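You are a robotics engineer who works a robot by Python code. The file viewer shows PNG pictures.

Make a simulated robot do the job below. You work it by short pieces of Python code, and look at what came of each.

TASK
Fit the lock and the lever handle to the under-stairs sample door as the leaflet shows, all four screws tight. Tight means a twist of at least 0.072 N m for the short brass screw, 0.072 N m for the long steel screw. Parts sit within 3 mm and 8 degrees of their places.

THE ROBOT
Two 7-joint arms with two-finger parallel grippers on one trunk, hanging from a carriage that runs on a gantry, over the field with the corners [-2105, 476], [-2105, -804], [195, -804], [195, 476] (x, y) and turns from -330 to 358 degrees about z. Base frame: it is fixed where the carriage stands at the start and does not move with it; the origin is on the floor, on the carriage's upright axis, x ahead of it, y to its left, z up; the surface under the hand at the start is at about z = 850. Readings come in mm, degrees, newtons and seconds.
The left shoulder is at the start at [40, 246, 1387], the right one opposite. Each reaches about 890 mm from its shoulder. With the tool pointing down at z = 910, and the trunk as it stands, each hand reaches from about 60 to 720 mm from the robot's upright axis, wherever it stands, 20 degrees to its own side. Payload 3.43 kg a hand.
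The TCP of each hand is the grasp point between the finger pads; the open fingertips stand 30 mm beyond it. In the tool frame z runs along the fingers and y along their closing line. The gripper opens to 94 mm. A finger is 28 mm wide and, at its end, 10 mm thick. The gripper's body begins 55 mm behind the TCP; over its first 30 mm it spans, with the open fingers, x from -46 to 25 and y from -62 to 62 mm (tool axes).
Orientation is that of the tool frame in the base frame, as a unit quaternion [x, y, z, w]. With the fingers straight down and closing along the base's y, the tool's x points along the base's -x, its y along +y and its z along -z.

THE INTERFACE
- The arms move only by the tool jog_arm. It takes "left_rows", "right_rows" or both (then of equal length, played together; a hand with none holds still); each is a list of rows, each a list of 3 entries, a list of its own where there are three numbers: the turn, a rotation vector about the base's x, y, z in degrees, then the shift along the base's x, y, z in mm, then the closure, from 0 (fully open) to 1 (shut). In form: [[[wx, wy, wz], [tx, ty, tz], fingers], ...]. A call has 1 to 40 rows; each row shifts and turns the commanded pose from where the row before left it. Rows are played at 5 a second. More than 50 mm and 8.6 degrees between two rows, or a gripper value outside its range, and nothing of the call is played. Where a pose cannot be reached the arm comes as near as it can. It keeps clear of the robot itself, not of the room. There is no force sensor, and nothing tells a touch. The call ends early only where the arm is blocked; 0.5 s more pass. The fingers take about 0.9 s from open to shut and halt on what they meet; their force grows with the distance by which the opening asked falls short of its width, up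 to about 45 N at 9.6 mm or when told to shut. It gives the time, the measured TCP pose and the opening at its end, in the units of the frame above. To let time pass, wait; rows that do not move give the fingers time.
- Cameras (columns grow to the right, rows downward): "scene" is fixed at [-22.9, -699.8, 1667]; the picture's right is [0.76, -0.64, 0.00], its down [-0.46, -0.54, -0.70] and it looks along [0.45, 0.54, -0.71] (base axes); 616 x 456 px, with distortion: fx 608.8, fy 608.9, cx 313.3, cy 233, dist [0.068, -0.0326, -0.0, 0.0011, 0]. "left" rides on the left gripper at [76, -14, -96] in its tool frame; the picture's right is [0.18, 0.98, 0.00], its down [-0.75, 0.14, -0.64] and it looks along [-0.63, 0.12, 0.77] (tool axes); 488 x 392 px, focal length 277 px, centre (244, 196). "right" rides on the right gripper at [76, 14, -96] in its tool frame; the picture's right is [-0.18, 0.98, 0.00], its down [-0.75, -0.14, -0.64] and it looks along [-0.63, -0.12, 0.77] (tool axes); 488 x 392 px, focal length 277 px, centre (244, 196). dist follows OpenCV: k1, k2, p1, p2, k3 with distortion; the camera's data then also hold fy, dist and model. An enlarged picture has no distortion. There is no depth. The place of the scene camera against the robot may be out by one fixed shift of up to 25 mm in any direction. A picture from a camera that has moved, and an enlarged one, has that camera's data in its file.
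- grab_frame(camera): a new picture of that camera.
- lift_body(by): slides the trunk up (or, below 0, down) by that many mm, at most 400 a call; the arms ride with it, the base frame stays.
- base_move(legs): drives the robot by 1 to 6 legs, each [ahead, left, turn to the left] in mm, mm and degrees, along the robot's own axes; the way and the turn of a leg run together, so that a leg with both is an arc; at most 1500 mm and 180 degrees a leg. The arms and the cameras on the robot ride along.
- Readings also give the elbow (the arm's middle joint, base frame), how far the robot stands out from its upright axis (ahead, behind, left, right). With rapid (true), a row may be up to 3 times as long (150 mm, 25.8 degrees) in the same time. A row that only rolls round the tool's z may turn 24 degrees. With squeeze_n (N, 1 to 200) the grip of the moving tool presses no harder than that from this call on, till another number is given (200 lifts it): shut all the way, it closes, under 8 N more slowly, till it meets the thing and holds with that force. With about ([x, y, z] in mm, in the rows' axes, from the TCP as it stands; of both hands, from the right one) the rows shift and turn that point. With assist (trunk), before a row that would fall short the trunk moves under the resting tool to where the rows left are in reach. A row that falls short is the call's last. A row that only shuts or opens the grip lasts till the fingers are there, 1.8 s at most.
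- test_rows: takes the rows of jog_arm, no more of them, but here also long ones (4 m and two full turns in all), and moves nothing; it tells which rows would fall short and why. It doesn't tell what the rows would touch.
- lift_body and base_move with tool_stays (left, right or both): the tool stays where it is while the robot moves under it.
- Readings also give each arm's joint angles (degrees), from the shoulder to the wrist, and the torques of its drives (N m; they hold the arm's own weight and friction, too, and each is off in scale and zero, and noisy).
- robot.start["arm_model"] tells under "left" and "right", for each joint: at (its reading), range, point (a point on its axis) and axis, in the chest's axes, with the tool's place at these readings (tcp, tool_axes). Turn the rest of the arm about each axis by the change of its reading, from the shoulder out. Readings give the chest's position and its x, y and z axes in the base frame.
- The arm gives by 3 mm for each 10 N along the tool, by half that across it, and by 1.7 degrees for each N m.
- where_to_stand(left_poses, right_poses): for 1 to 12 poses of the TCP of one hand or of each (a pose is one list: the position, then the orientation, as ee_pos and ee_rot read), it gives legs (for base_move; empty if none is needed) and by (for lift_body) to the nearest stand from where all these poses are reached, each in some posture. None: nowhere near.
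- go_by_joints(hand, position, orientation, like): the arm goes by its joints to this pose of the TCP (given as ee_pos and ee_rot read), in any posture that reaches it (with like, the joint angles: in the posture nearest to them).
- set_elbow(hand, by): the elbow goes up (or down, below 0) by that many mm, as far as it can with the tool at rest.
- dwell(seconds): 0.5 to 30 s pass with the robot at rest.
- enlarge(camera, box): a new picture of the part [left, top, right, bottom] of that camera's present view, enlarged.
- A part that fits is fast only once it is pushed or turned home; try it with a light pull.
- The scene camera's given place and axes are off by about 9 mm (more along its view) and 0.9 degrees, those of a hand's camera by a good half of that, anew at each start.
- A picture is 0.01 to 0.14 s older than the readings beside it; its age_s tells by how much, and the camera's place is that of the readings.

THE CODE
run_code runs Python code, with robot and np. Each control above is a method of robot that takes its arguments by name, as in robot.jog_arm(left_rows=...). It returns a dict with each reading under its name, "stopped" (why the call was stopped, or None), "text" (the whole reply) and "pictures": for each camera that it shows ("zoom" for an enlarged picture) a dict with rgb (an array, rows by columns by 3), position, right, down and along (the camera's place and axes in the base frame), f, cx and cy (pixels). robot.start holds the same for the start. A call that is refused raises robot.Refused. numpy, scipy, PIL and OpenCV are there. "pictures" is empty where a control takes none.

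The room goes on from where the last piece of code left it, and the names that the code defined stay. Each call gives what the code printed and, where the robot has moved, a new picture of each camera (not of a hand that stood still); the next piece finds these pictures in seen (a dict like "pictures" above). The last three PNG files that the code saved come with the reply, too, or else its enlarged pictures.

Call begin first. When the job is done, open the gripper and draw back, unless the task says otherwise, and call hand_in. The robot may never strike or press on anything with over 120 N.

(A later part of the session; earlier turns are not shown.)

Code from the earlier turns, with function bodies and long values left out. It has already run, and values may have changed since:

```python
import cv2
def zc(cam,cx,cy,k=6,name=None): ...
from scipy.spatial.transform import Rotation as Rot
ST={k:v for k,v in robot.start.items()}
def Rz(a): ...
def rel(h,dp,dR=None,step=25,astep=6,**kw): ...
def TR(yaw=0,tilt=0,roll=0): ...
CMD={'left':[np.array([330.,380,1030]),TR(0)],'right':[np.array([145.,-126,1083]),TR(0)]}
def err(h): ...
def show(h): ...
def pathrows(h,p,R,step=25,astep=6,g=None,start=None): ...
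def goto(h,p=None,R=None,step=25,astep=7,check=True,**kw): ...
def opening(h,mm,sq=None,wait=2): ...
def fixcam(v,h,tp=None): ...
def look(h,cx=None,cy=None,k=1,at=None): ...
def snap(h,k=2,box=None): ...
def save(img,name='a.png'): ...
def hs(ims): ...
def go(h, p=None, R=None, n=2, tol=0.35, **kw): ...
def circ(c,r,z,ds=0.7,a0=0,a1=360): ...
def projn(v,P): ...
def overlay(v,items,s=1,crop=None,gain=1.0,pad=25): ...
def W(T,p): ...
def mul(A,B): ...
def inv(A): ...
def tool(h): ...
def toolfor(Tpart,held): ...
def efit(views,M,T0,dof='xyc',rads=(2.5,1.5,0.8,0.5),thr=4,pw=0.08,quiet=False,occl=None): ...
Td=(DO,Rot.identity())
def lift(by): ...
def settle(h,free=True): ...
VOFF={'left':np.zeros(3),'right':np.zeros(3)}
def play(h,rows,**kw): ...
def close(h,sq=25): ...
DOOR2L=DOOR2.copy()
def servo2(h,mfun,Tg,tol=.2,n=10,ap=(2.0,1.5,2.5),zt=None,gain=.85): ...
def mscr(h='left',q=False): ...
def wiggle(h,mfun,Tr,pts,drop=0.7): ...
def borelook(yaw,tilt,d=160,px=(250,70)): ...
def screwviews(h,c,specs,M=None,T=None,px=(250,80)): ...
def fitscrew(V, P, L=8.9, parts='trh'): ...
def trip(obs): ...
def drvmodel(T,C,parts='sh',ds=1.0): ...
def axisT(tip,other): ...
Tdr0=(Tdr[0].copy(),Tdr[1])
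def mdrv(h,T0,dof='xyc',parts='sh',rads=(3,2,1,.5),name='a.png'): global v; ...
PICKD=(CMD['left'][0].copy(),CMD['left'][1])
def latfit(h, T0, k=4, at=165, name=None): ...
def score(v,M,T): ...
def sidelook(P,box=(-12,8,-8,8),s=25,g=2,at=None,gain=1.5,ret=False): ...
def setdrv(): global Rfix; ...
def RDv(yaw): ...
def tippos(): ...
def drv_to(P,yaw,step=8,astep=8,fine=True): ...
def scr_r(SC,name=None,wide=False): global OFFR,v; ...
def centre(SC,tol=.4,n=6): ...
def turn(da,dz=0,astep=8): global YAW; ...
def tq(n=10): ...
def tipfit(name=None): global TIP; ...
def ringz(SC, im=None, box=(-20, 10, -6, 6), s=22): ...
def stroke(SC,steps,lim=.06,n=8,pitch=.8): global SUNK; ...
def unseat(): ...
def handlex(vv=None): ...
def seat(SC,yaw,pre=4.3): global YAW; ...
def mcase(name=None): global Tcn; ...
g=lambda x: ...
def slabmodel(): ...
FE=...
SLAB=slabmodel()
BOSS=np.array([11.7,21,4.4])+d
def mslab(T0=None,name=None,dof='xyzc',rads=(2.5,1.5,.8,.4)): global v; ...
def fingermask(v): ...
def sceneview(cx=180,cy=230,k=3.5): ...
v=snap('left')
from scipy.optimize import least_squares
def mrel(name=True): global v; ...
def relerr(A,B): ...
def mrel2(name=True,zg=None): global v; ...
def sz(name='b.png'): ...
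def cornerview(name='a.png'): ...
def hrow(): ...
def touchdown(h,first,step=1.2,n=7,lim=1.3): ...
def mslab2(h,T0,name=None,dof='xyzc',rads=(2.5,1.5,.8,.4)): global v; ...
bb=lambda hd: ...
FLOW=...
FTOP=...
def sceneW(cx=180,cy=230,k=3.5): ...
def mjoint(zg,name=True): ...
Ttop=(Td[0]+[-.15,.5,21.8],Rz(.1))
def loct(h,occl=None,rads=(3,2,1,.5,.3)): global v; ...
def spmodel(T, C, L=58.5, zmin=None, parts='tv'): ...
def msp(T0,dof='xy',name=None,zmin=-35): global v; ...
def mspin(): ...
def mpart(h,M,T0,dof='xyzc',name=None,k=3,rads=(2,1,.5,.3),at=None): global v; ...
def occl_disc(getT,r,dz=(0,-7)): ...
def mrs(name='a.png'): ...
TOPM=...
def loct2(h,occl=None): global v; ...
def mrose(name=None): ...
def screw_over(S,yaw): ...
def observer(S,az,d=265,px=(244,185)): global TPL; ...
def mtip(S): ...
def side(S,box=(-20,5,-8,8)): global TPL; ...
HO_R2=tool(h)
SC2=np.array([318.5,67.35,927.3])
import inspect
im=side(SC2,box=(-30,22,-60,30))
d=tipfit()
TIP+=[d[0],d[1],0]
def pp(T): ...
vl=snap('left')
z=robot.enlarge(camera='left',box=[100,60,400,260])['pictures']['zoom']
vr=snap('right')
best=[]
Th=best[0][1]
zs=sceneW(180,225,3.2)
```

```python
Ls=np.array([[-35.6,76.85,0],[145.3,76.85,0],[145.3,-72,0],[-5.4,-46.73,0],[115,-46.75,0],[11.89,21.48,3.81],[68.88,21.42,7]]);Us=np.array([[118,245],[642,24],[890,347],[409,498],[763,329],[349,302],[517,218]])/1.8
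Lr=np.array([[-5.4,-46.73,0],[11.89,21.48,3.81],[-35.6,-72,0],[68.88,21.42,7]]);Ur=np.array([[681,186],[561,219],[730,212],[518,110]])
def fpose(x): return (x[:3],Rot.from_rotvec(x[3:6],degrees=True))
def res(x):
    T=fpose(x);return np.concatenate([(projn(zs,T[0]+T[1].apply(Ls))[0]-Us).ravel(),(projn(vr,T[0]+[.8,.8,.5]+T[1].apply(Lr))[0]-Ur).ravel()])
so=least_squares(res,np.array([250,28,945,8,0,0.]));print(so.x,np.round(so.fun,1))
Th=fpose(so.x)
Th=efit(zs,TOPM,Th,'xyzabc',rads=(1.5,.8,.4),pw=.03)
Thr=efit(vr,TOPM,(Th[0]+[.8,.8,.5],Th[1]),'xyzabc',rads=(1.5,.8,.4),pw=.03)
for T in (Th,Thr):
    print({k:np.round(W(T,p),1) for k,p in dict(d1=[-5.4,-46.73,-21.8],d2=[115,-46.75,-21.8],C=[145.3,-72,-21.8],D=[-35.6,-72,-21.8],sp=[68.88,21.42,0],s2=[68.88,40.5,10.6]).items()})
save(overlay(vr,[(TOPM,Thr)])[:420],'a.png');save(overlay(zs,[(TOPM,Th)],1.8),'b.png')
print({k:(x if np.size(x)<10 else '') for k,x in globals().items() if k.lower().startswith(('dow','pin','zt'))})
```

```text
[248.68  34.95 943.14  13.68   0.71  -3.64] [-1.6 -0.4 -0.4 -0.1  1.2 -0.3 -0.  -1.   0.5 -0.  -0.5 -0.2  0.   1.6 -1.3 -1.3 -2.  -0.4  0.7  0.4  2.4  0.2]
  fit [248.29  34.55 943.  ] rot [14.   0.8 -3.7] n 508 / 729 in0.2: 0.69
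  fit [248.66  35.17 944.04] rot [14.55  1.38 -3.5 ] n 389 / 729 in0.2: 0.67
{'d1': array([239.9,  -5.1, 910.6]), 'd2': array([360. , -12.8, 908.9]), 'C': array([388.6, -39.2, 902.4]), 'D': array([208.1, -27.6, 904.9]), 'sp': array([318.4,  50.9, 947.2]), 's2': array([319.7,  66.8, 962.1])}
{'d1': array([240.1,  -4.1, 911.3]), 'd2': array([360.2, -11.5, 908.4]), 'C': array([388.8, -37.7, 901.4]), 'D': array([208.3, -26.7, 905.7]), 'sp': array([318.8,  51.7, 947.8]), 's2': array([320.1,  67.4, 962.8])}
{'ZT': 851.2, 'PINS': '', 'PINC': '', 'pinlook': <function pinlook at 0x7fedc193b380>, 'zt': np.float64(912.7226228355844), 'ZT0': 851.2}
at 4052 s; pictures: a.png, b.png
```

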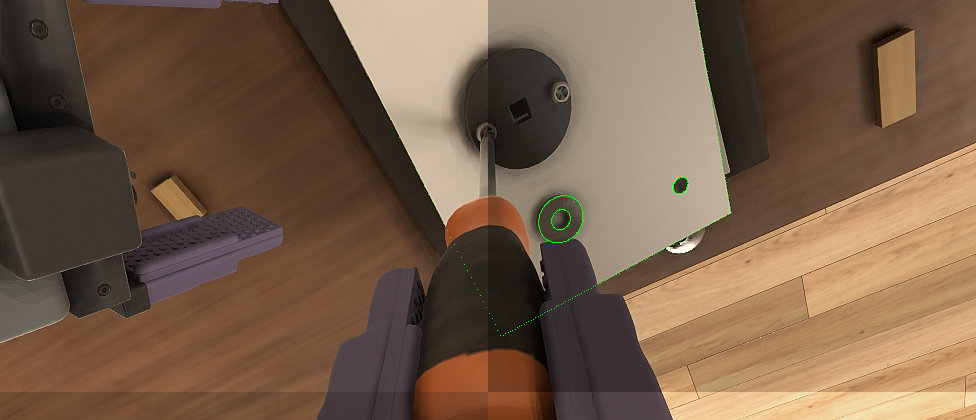

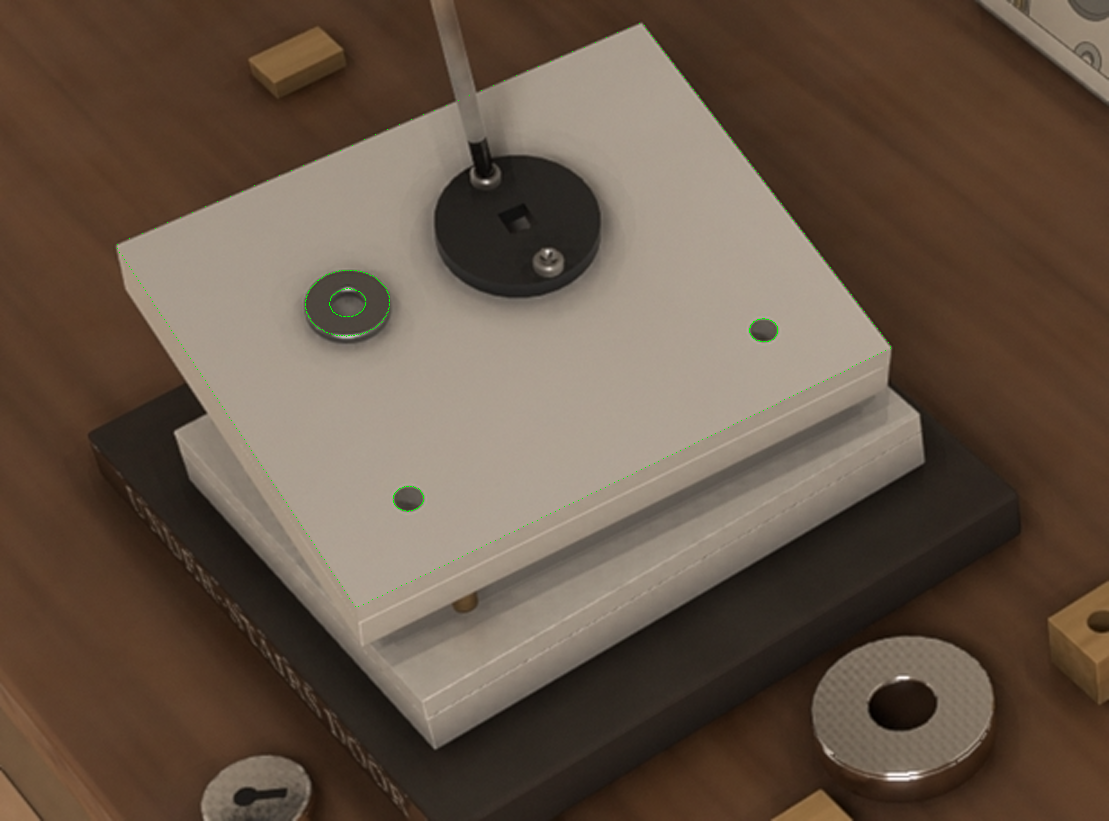

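```python
import linecache
ks=sorted([k for k in linecache.cache if k.startswith('code')],key=lambda k:int(k[4:]))
src={int(k[4:]):''.join(linecache.cache[k][2]) for k in ks}
print(len(src),min(src),max(src))
print([k for k,s in src.items() if 'SLAB' in s or 'Ttop' in s])
```

```text
292 0 291
[194, 198, 199, 200, 202, 203, 204, 222, 224, 226, 228, 233, 240, 243, 246, 247, 252, 253, 257, 289, 291]
at 4052 s; pictures: none, as the robot has not moved
```

```python
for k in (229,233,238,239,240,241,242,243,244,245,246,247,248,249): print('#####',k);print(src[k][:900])
z1=dict(zc('scene',163,197,10));z2=dict(zc('scene',165,252,10));z3=dict(zc('scene',228,225,10))
save(hs([z1['rgb'],z2['rgb'],z3['rgb']]),'a.png')
zr=look('right',250,58,6);zl=look('left',252,200,6)
g=lambda im,gain=1.6:(255*(im/255.)**(1/gain)).astype(np.uint8)
save(hs([cv2.resize(g(zr['rgb']),None,fx=1.6,fy=1.6),cv2.resize(g(zl['rgb'])[::-1,::-1],None,fx=1.6,fy=1.6)]),'b.png')
```

```text
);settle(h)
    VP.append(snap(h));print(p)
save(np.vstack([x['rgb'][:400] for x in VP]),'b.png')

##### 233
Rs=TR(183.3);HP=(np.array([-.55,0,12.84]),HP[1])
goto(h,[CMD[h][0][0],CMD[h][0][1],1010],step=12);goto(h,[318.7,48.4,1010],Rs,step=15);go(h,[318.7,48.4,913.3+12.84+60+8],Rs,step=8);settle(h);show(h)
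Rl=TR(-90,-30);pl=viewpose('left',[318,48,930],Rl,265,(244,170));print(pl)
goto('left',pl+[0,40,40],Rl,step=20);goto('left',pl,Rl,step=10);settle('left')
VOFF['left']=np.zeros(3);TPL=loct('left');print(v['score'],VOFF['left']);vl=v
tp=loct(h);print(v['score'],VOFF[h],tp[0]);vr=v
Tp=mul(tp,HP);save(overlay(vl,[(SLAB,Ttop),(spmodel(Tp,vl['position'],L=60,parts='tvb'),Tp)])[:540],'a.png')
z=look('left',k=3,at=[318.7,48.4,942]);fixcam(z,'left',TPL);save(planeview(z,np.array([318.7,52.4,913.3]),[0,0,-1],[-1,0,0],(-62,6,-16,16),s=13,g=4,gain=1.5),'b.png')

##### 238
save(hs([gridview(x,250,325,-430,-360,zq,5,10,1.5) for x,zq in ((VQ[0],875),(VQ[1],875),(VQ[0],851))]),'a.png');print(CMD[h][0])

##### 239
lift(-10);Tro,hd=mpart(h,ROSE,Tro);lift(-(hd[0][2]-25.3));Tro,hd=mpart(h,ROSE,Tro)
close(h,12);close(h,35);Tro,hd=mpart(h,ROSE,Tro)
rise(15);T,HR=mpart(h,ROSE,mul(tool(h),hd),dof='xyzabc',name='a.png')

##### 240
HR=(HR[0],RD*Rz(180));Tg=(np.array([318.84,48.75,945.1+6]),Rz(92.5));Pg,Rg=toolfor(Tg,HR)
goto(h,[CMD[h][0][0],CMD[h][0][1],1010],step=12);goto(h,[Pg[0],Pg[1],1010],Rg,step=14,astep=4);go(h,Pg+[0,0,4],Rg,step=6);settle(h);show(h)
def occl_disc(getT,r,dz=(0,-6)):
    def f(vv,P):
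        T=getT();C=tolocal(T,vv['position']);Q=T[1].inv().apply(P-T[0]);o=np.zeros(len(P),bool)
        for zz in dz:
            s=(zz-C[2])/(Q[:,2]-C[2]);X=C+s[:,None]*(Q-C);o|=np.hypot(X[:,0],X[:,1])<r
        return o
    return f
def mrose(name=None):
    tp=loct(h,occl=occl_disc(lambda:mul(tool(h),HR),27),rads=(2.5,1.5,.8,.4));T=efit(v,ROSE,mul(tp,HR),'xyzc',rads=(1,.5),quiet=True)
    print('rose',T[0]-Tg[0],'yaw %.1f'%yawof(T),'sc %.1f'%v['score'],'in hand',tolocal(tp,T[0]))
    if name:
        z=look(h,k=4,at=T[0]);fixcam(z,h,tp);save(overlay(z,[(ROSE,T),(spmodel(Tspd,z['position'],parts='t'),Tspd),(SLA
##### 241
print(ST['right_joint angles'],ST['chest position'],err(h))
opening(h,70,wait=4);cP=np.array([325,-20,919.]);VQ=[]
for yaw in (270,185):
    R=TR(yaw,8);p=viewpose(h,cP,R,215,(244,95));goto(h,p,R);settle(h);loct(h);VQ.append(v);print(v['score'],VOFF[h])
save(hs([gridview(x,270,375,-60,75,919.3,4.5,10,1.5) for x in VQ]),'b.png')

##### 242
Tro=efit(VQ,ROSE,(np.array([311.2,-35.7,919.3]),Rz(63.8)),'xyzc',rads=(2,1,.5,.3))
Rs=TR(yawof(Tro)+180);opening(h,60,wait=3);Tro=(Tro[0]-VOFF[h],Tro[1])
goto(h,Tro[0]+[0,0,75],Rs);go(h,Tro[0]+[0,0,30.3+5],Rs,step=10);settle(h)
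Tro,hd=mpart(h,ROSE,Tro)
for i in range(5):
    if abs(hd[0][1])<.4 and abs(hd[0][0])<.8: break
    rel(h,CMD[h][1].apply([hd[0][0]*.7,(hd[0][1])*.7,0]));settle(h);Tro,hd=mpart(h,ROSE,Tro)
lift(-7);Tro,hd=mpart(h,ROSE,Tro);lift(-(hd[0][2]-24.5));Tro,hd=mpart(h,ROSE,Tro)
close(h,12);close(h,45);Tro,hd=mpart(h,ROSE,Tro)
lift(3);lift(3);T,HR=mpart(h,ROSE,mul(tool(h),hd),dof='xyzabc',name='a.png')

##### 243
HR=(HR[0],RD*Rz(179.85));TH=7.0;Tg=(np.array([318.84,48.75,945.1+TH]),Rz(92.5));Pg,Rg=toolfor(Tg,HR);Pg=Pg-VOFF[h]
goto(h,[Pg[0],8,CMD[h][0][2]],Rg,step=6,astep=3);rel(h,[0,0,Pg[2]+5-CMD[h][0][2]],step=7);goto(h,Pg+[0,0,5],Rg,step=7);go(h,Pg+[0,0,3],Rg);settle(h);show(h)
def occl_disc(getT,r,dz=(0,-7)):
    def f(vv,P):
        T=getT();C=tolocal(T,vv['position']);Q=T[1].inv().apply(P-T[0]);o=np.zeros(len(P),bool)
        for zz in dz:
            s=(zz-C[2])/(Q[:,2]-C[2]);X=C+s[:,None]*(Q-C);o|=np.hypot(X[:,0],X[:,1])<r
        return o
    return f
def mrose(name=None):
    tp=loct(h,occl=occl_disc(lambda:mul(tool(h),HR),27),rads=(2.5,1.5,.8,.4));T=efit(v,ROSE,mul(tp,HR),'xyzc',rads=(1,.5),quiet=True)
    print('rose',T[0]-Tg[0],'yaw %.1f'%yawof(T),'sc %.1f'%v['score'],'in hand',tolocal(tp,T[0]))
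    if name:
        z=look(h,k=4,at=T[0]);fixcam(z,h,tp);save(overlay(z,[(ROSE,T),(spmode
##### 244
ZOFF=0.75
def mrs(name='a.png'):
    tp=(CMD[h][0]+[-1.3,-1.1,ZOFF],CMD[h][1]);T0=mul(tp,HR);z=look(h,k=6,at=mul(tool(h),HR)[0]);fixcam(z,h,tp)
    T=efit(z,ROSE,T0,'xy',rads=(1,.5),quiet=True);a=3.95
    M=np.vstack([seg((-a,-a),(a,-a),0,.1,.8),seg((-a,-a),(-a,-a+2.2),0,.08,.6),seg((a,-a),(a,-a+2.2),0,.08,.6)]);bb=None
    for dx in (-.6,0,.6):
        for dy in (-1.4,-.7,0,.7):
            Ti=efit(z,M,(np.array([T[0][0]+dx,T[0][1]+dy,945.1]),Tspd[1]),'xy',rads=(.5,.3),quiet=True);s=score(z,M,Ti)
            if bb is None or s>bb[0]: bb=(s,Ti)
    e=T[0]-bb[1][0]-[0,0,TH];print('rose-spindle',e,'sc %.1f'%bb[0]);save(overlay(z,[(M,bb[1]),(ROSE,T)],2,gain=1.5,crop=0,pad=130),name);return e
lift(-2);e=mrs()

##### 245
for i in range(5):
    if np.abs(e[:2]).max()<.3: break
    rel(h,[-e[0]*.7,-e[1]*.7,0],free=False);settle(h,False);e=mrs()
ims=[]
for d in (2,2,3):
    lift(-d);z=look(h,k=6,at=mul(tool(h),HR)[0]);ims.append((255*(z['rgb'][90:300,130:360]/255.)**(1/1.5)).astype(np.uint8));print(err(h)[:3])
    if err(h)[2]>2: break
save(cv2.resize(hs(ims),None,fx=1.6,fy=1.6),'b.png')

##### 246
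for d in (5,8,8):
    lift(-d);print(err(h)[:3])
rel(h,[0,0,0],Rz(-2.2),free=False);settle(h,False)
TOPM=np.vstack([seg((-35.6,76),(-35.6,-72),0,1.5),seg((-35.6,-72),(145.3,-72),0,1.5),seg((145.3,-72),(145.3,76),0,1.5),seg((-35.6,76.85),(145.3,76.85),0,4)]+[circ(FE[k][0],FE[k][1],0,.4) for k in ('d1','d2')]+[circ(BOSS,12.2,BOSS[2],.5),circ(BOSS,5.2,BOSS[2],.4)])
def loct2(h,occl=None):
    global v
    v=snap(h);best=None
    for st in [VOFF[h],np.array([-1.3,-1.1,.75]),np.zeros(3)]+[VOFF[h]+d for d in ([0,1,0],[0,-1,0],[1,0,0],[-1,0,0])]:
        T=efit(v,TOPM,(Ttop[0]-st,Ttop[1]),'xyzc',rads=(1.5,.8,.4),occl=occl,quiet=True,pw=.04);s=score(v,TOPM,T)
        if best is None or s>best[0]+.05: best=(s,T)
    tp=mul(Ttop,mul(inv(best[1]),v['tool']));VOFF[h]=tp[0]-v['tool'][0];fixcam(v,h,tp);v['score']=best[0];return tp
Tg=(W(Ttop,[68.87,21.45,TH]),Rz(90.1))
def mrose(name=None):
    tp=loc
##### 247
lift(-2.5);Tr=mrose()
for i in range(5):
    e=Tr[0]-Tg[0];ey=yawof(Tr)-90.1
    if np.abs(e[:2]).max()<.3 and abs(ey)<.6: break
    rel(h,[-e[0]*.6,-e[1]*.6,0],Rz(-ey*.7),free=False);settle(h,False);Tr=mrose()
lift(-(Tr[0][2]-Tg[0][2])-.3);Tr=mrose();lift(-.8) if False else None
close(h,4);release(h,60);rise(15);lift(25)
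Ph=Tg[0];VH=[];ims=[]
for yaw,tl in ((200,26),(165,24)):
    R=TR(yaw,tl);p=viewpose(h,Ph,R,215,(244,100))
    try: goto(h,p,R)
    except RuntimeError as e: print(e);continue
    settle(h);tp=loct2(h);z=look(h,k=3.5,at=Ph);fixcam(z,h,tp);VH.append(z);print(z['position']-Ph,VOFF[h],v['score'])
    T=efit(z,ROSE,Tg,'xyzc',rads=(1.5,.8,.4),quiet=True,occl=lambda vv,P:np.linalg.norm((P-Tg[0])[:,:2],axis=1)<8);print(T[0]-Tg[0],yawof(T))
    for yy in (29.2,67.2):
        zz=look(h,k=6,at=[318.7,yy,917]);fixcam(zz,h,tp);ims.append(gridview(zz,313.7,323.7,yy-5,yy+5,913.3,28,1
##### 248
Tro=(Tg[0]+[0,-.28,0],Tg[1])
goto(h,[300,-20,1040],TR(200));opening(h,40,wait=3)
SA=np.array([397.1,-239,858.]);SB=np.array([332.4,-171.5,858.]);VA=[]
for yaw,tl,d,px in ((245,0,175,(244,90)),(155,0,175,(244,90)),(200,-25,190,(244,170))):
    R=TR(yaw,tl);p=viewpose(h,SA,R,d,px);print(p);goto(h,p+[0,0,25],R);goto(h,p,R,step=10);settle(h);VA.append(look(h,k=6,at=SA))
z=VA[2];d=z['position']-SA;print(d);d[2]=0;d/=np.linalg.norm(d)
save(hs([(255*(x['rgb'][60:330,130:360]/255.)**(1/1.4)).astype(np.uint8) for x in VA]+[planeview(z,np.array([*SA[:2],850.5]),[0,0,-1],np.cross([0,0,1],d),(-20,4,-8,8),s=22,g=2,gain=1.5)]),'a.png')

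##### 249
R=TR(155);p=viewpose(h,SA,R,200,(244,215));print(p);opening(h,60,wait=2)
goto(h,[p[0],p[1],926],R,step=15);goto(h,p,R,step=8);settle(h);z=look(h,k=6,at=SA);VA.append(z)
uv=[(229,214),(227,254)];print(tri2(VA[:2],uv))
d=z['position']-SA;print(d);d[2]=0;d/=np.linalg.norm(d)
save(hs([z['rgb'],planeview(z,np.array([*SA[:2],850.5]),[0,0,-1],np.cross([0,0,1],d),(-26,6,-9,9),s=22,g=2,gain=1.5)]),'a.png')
at 4052 s; pictures: a.png, b.png
```

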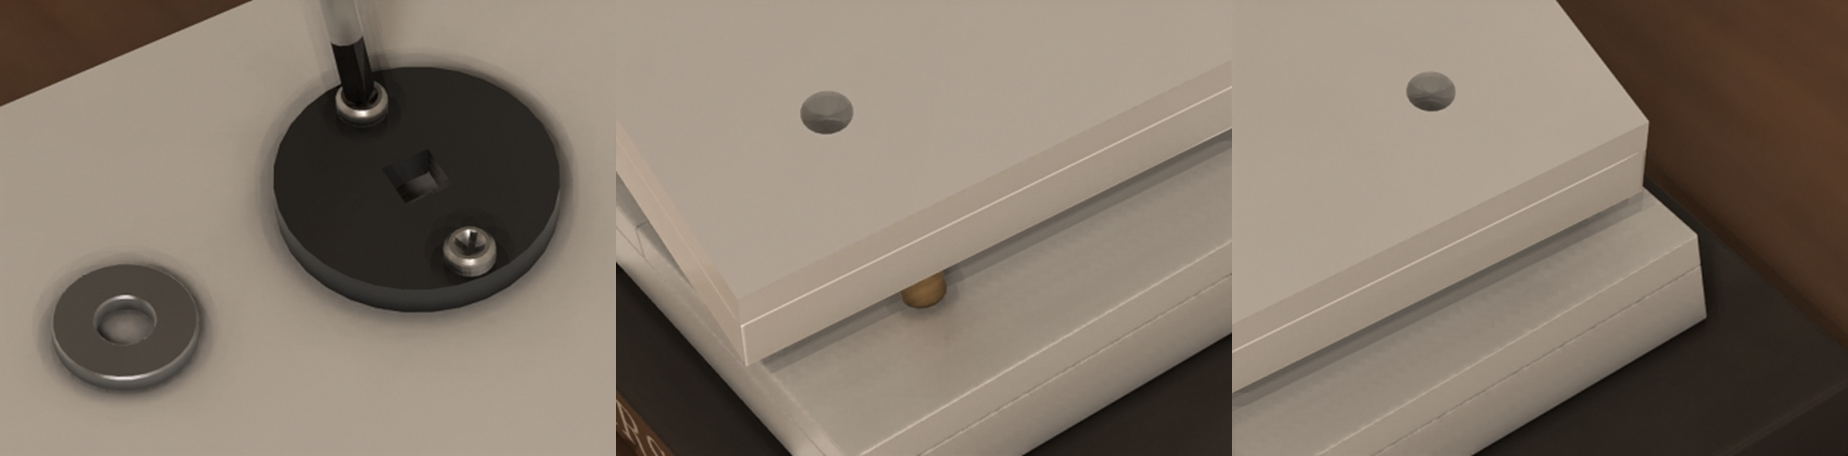

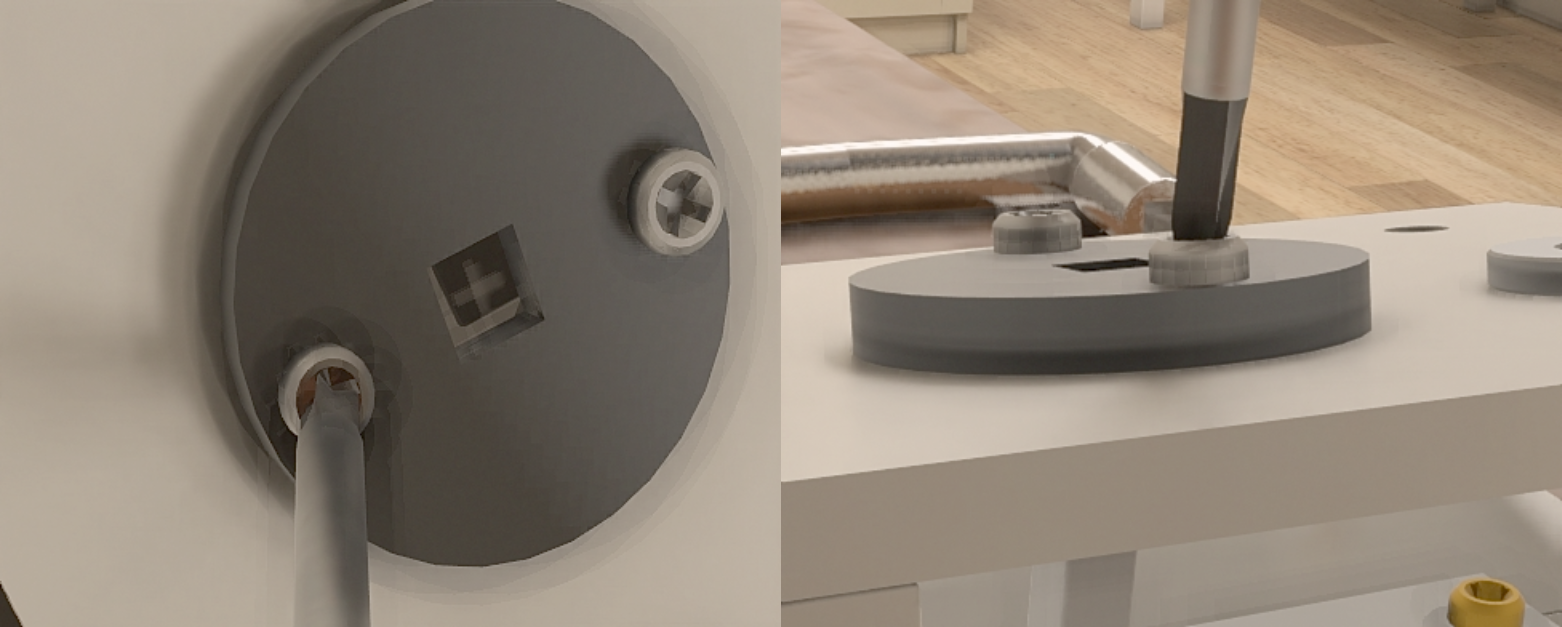

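```python
TOPM2=np.vstack([TOPM,circ((68.88,21.42),25,7,.6)])
def mtop(T0,name=None,rads=(3,2,1,.5)):
    global zs
    zs=sceneW(180,225,3.2);T=efit(zs,TOPM2,T0,'xyzabc',rads=rads,pw=.02,quiet=True)
    g=lambda p:np.round(W(T,p),1)
    print('rot',T[1].as_euler('xyz',degrees=True),'sp',g([68.88,21.42,0]),'d1',g([-5.4,-46.73,-21.8]),'d2',g([115,-46.75,-21.8]),'s2z %.1f'%g([68.88,40.5,10.6])[2],'sc %.1f'%score(zs,TOPM2,T))
    if name: save(overlay(zs,[(TOPM2,T)],1.5),name)
    return T
Th=mtop(Th)
for i in range(3):
    lift(1);Th=mtop(Th,'a.png');print(tippos()[2])
zl=look('left',252,198,6);save(cv2.resize(g(zl['rgb'])[::-1,::-1],None,fx=1.6,fy=1.6),'b.png')
```

```text
rot [14.13  0.76 -3.73] sp [318.9  51.7 946.5] d1 [240.3  -4.1 909.7] d2 [360.5 -12.  908.1] s2z 961.4 sc 5.1
rot [14.24  0.75 -3.63] sp [318.5  49.8 946.2] d1 [240.   -6.1 909.3] d2 [360.1 -13.7 907.8] s2z 961.2 sc 5.1
961.1147844825884
rot [14.3   0.73 -3.57] sp [318.1  49.1 946.3] d1 [239.7  -6.8 909.3] d2 [359.9 -14.3 907.7] s2z 961.3 sc 5.2
962.1147844825884
rot [14.67  0.99 -2.84] sp [314.2  42.4 951.1] d1 [236.4 -14.3 914. ] d2 [356.6 -20.2 912. ] s2z 966.2 sc 2.1
963.1147844825884
at 4054 s; pictures: scene, right, left, a.png, b.png
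```

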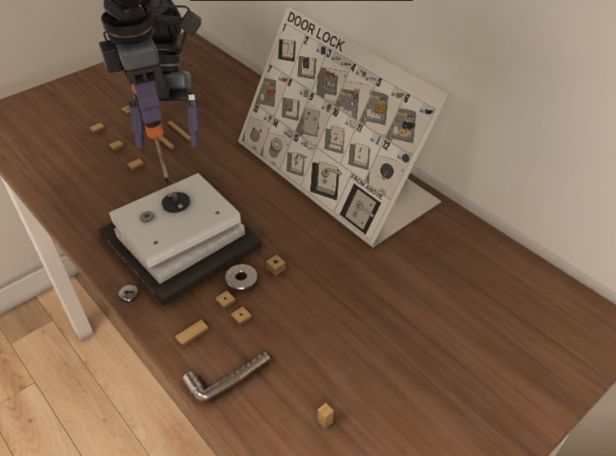

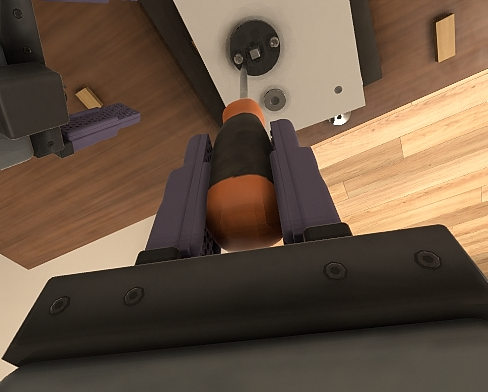

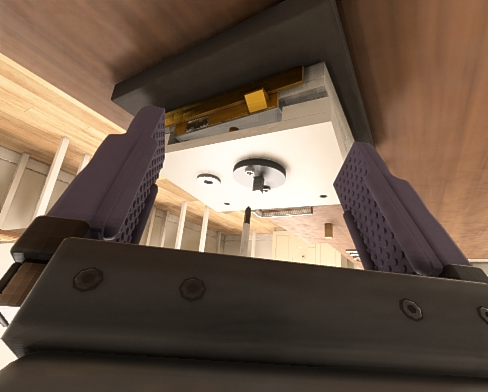

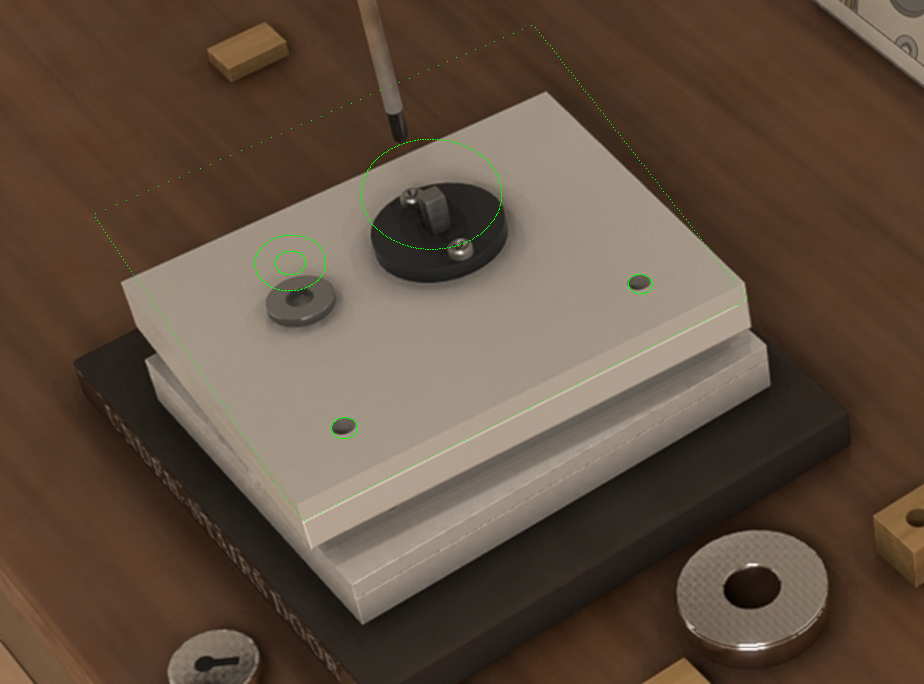

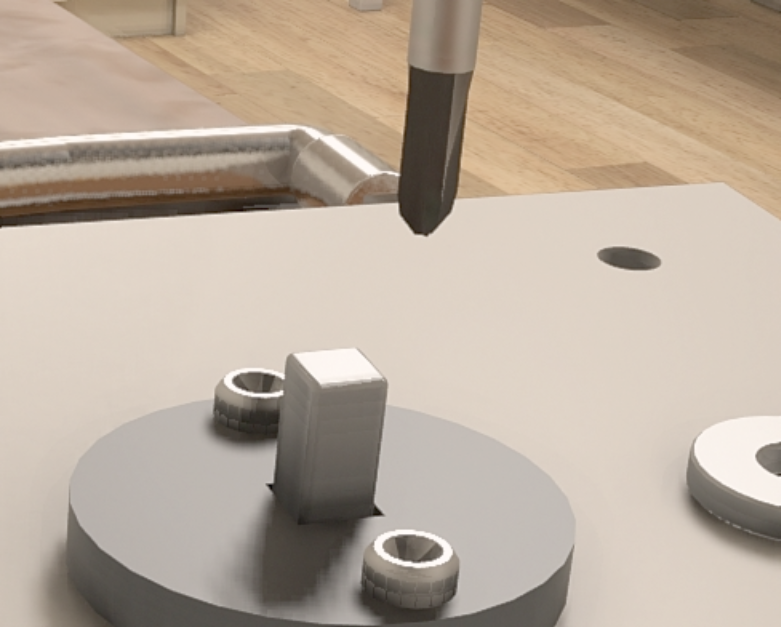

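```python
Us=np.array([[122,284],[547,93],[745,283],[343,426],[639,282],[300,297],[439,222]])/1.5
def res(x):
    T=fpose(x);return (projn(zs,T[0]+T[1].apply(Ls))[0]-Us).ravel()
so=least_squares(res,np.array([250,28,925,0,0,0.]));print(so.x,np.round(so.fun,1))
Th=mtop(fpose(so.x),'a.png',rads=(2,1,.5))
vr=snap('right');Thr=efit(vr,TOPM2,(Th[0]+[.8,.8,.5],Th[1]),'xyzabc',rads=(2,1,.5),pw=.03);print(W(Thr,[68.88,21.42,0]));save(overlay(vr,[(TOPM2,Thr)])[:420],'b.png')
vl=snap('left');T=efit(vl,FLOW,Td,'xz',rads=(2,1,.5));fixcam(vl,'left',mul(Td,mul(inv(T),vl['tool'])));save(overlay(vl,[(FLOW,Td),(FTOP,Th)],2,gain=1.5)[200:900,600:1500][::-1,::-1],'c.png')
```

```text
[248.76  35.72 924.31  -3.15  -0.32  -4.29] [-0.3 -1.   0.4 -0.8  0.1 -0.7  0.1 -0.5  0.1 -0.3  0.4  0.1 -0.9  3.1]
rot [-2.73 -0.37 -4.12] sp [318.8  51.7 924. ] d1 [239.9 -11.9 905. ] d2 [359.9 -20.5 905.7] s2z 933.7 sc 5.0
  fit [249.83  36.68 925.67] rot [-3.68  0.32 -3.52] n 660 / 990 in0.2: 0.51
[319.88  53.79 923.92]
  fit [250.12  26.2  892.03] rot [0. 0. 0.] n 73 / 220 in0.2: 0.56
at 4054 s; pictures: a.png, b.png, c.png
```

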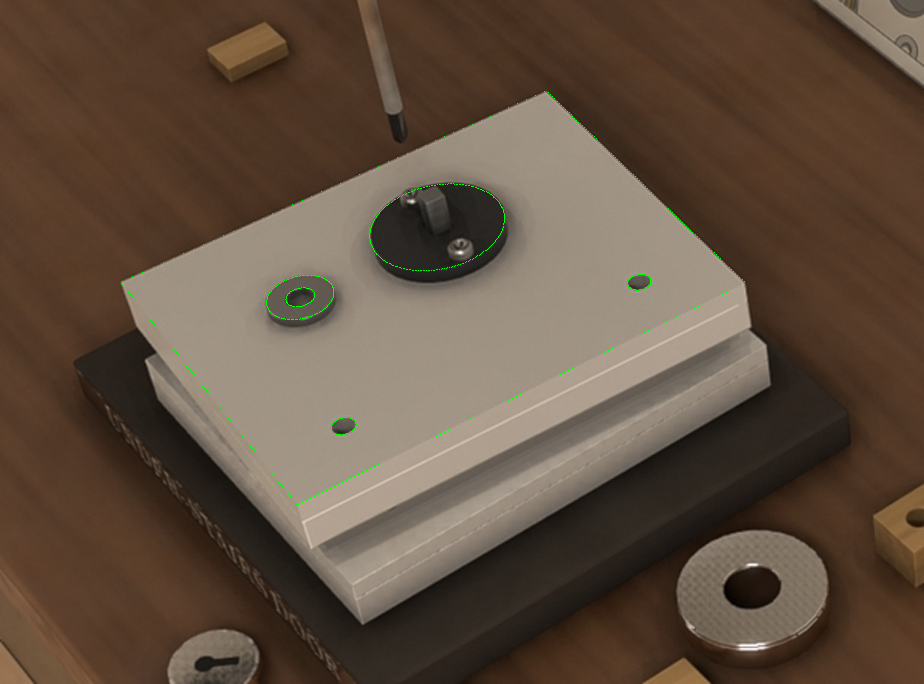

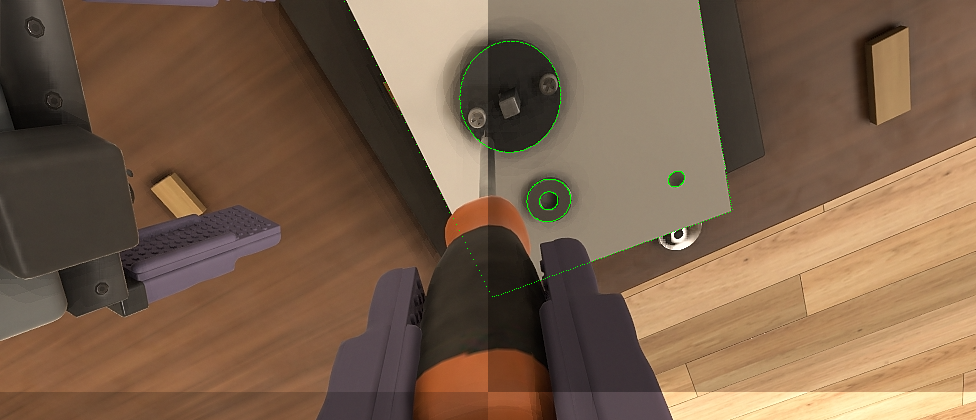

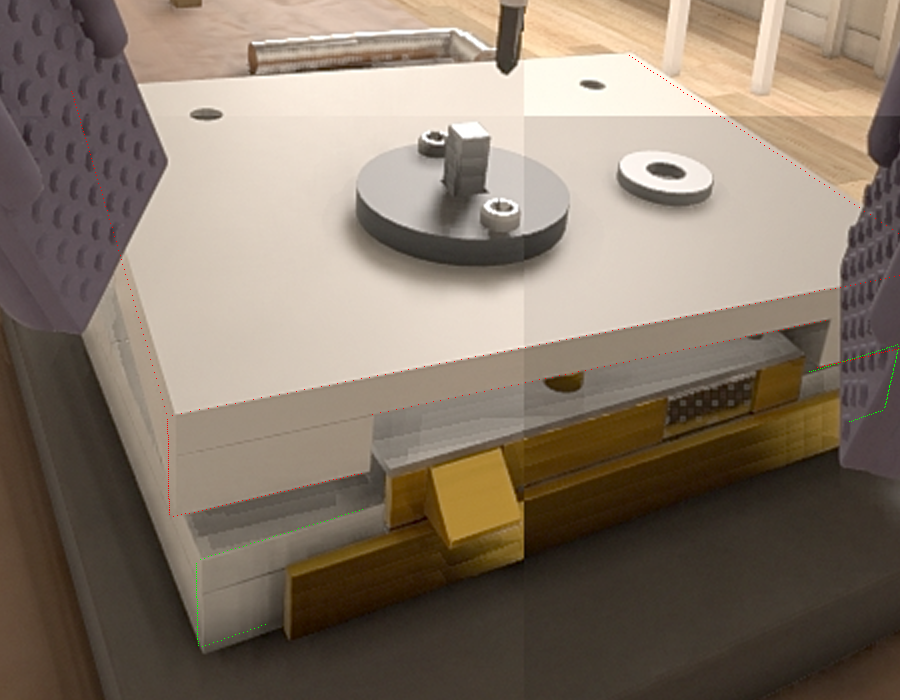

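```python
rel('right',[0,0,60],step=12);goto('right',[380,-220,1200],RDv(170),step=15)
opening('left',64,wait=3)
Rl=TR(-27);Pr=W(Th,[68.88,21.42,7])
rel('left',[0,30,70],step=15);goto('left',Pr+[0,30,130],Rl,step=15);goto('left',Pr+[0,0,75],Rl,step=12);settle('left');show('left')
Th=mtop(Th,'a.png',rads=(1.5,.8,.4))
vl=snap('left');Thl=efit(vl,TOPM2,Th,'xyzabc',rads=(3,2,1,.5),pw=.03);print(W(Thl,[68.88,21.42,0]));save(overlay(vl,[(TOPM2,Thl),(DOOR2L,Td)])[:540],'b.png')
```

```text
left cmd [ 318.71   51.14 1005.65] err [-0.11 -0.24  0.05  0.04 -0.01  0.03] open 63.0 q [  78    7 -108   80  -69   -8  136]
rot [-2.76 -0.35 -4.13] sp [318.7  51.6 924.1] d1 [239.8 -12.  905.1] d2 [359.9 -20.7 905.9] s2z 933.7 sc 4.6
  fit [247.48  36.52 926.58] rot [-2.18  0.48 -3.78] n 481 / 990 in0.2: 0.62
[317.61  53.33 925.18]
at 4073 s; pictures: scene, right, left, a.png, b.png
```

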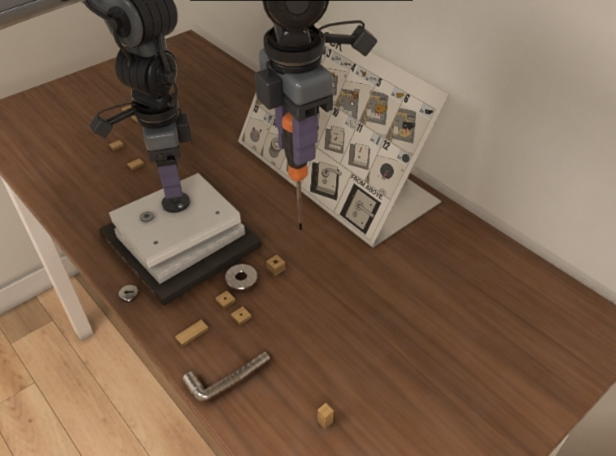

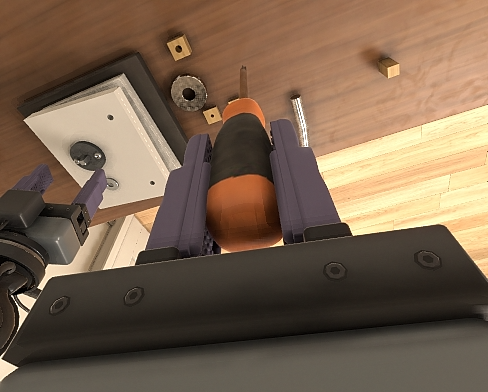

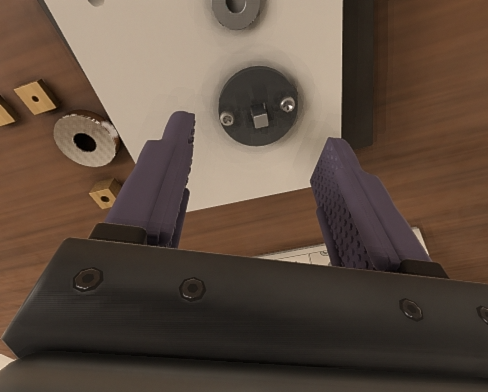

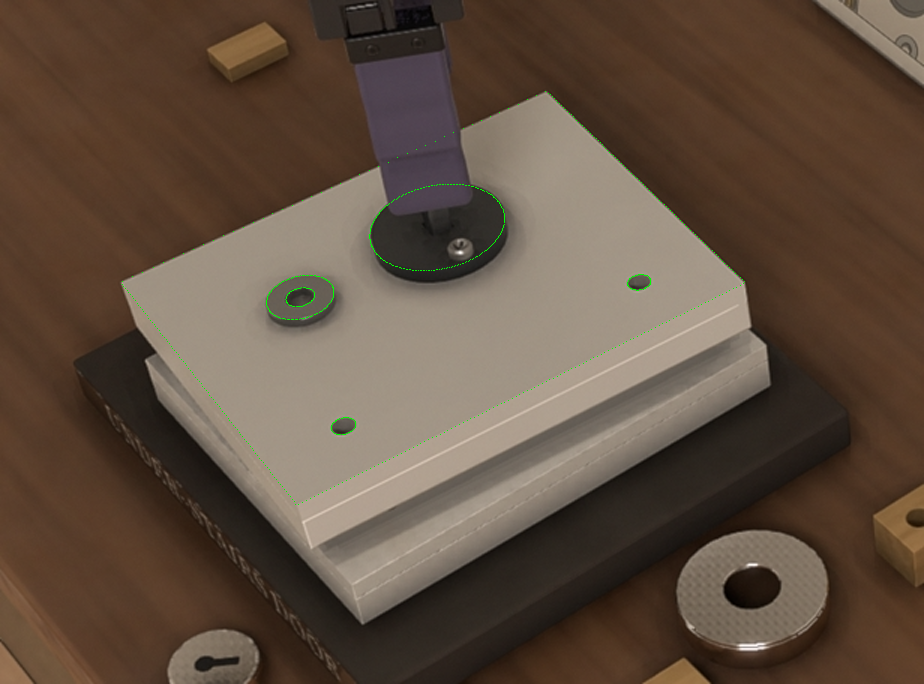

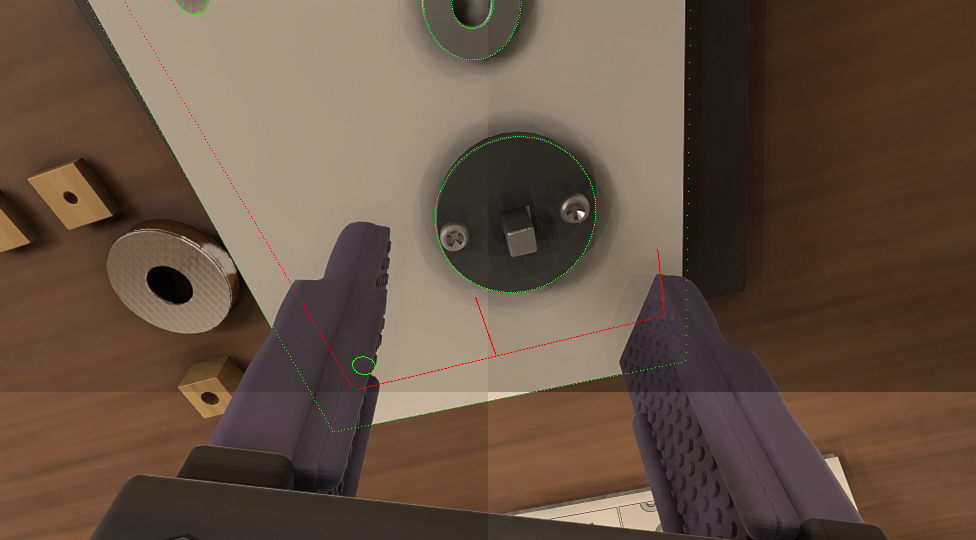

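```python
h='left';RC=np.array([68.88,21.42,7.]);Rt=Rot.from_euler('xyz',[-2.7,0,0],degrees=True);Rl=Rt*TR(-27);nrm=Rt.apply([0,0,1.])
Tq=(Thl[0],Rot.from_euler('xyz',[-2.7,0,-4],degrees=True));Tq=(Tq[0]+W(Thl,RC)-W(Tq,RC),Tq[1])
def mhand(T0,dof='xyzc',name=None):
    global v
    v=snap(h);T=efit(v,TOPM2,T0,dof,rads=(2,1,.5,.3),pw=.03,quiet=True);hd=mul(inv(v['tool']),T)
    print('rose in tool',W(hd,RC),'rot',T[1].as_euler('xyz',degrees=True),'open',ST[h+'_opening'],'sc %.1f'%score(v,TOPM2,T),'err',err(h)[:3])
    if name: save(overlay(v,[(TOPM2,T)])[:540],name)
    return T,hd
opening(h,60,wait=2)
go(h,W(Tq,RC)+nrm*(29.5+6),Rl,step=8);settle(h);Tq,hd=mhand(Tq)
for i in range(5):
    b=W(hd,RC)
    if abs(b[1])<.5 and abs(b[0])<1: break
    rel(h,CMD[h][1].apply([b[0]*.7,b[1]*.7,0]));settle(h);Tq,hd=mhand(Tq)
lift(-6);Tq,hd=mhand(Tq);lift(-(W(hd,RC)[2]-24.0));Tq,hd=mhand(Tq,name='b.png');Th=mtop(Th,'a.png',rads=(1.5,.8,.4))
```

```text
rose in tool [-0.55 -0.   35.06] rot [-2.7   0.   -3.98] open 59.1 sc 4.8 err [ 0.32 -0.07  0.29]
rose in tool [-0.2  -0.48 29.8 ] rot [-2.7   0.   -3.98] open 59.1 sc 4.9 err [ 1.52 -1.07  0.79]
rose in tool [-0.49 -0.72 23.36] rot [-2.7   0.   -3.98] open 59.1 sc 4.9 err [0.92 0.63 0.19]
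rot [-2.78 -0.34 -4.14] sp [318.6  51.4 924.2] d1 [239.7 -12.2 905.3] d2 [359.8 -20.9 906. ] s2z 933.9 sc 4.5
at 4078 s; pictures: scene, right, left, b.png, a.png
```

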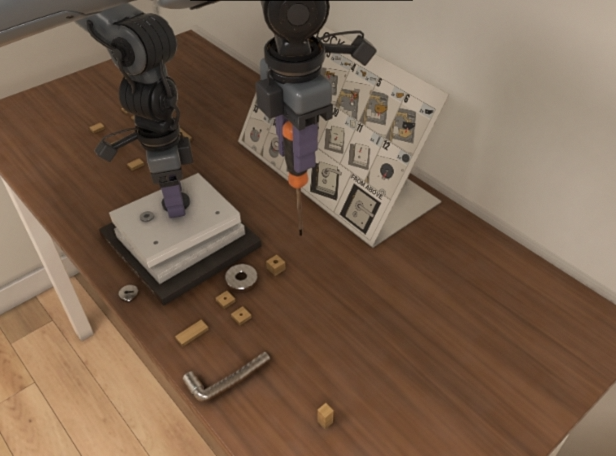

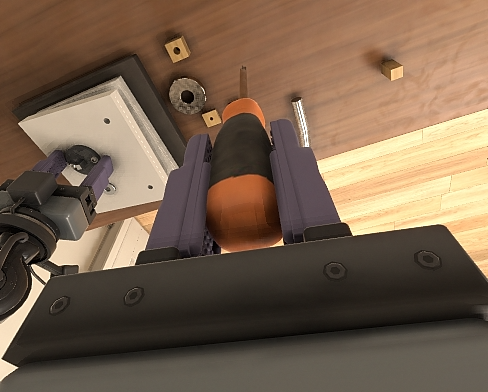

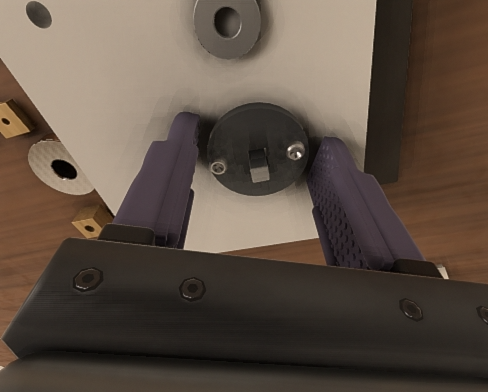

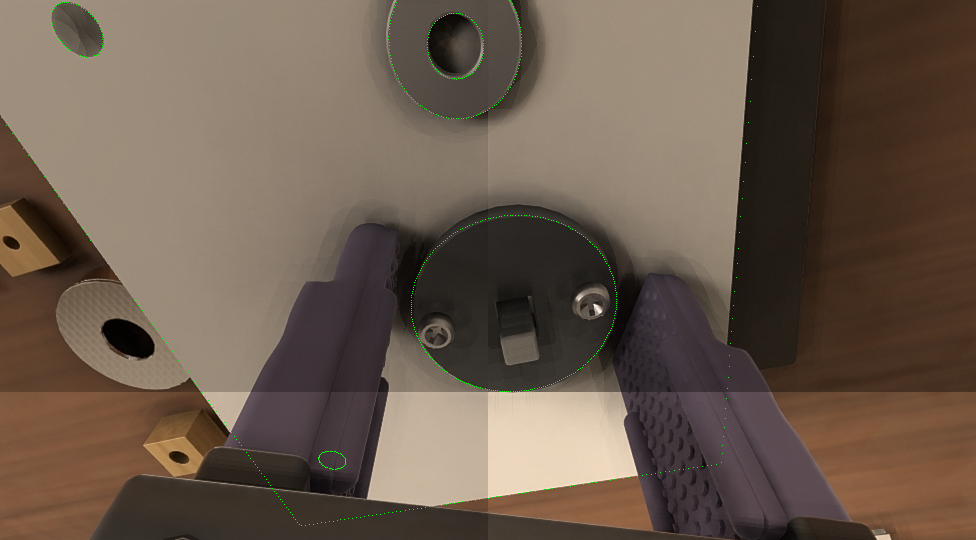

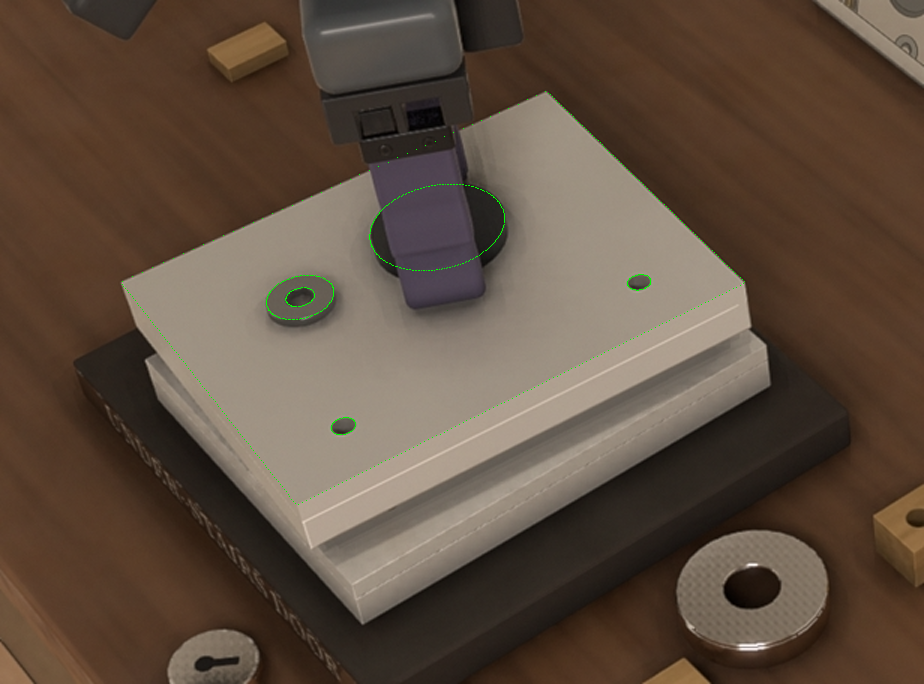

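```python
close(h,12);close(h,45);Tq,hd=mhand(Tq);Th=mtop(Th,rads=(1.5,.8,.4))
lift(2);Tq,hd=mhand(mul(tool(h),hd),'xyzabc');Th=mtop((Th[0]+[0,0,2],Th[1]),rads=(1.5,.8,.4))
HS=hd;OFFL=np.array([318.3,52.0,926])-W(Tq,[68.88,21.42,0]);print('OFFL',OFFL)
Tg=(Ttop[0]+[0,0,14.5]-OFFL,Ttop[1]);Pg,Rg=toolfor(Tg,HS);print(Pg-CMD[h][0],(Rg*CMD[h][1].inv()).as_rotvec(degrees=True))
rows=pathrows(h,Pg,Rg,1.5,1.0);print(len(rows));play(h,rows,free=False);settle(h,False)
Tq,hd=mhand(mul(tool(h),HS),'xyzabc','b.png');Th=mtop((Ttop[0]+[0,0,14.5],Ttop[1]),'a.png')
```

```text
closed left 49.3
closed left 48.8
rose in tool [-0.63 -0.82 23.43] rot [-2.7   0.   -4.45] open 48.8 sc 5.0 err [0.7  0.68 0.06]
rot [-2.84 -0.31 -4.68] sp [318.4  51.2 924.7] d1 [238.9 -11.7 905.9] d2 [358.9 -21.5 906.5] s2z 934.3 sc 4.5
rose in tool [-0.61 -0.9  23.44] rot [-2.62 -0.15 -4.81] open 48.7 sc 5.2 err [-0.   -0.32 -1.14]
rot [-2.67 -0.4  -4.89] sp [317.8  51.4 925.4] d1 [238.  -11.1 906.3] d2 [358.  -21.4 907.2] s2z 935.1 sc 4.5
OFFL [-0.08 -1.01 -1.69]
[ 0.26 -5.17  1.88] [2.62 0.04 4.92]
8
rose in tool [-0.6  -0.9  23.43] rot [-0.01  0.34 -0.11] open 48.7 sc 5.3 err [-0.76  0.15 -1.63]
rot [-0.28 -0.18 -0.21] sp [317.9  47.3 926.6] d1 [243.4 -20.7 904.9] d2 [363.8 -21.2 905.3] s2z 937.1 sc 4.3
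at 4090 s; pictures: scene, left, b.png, a.png
```

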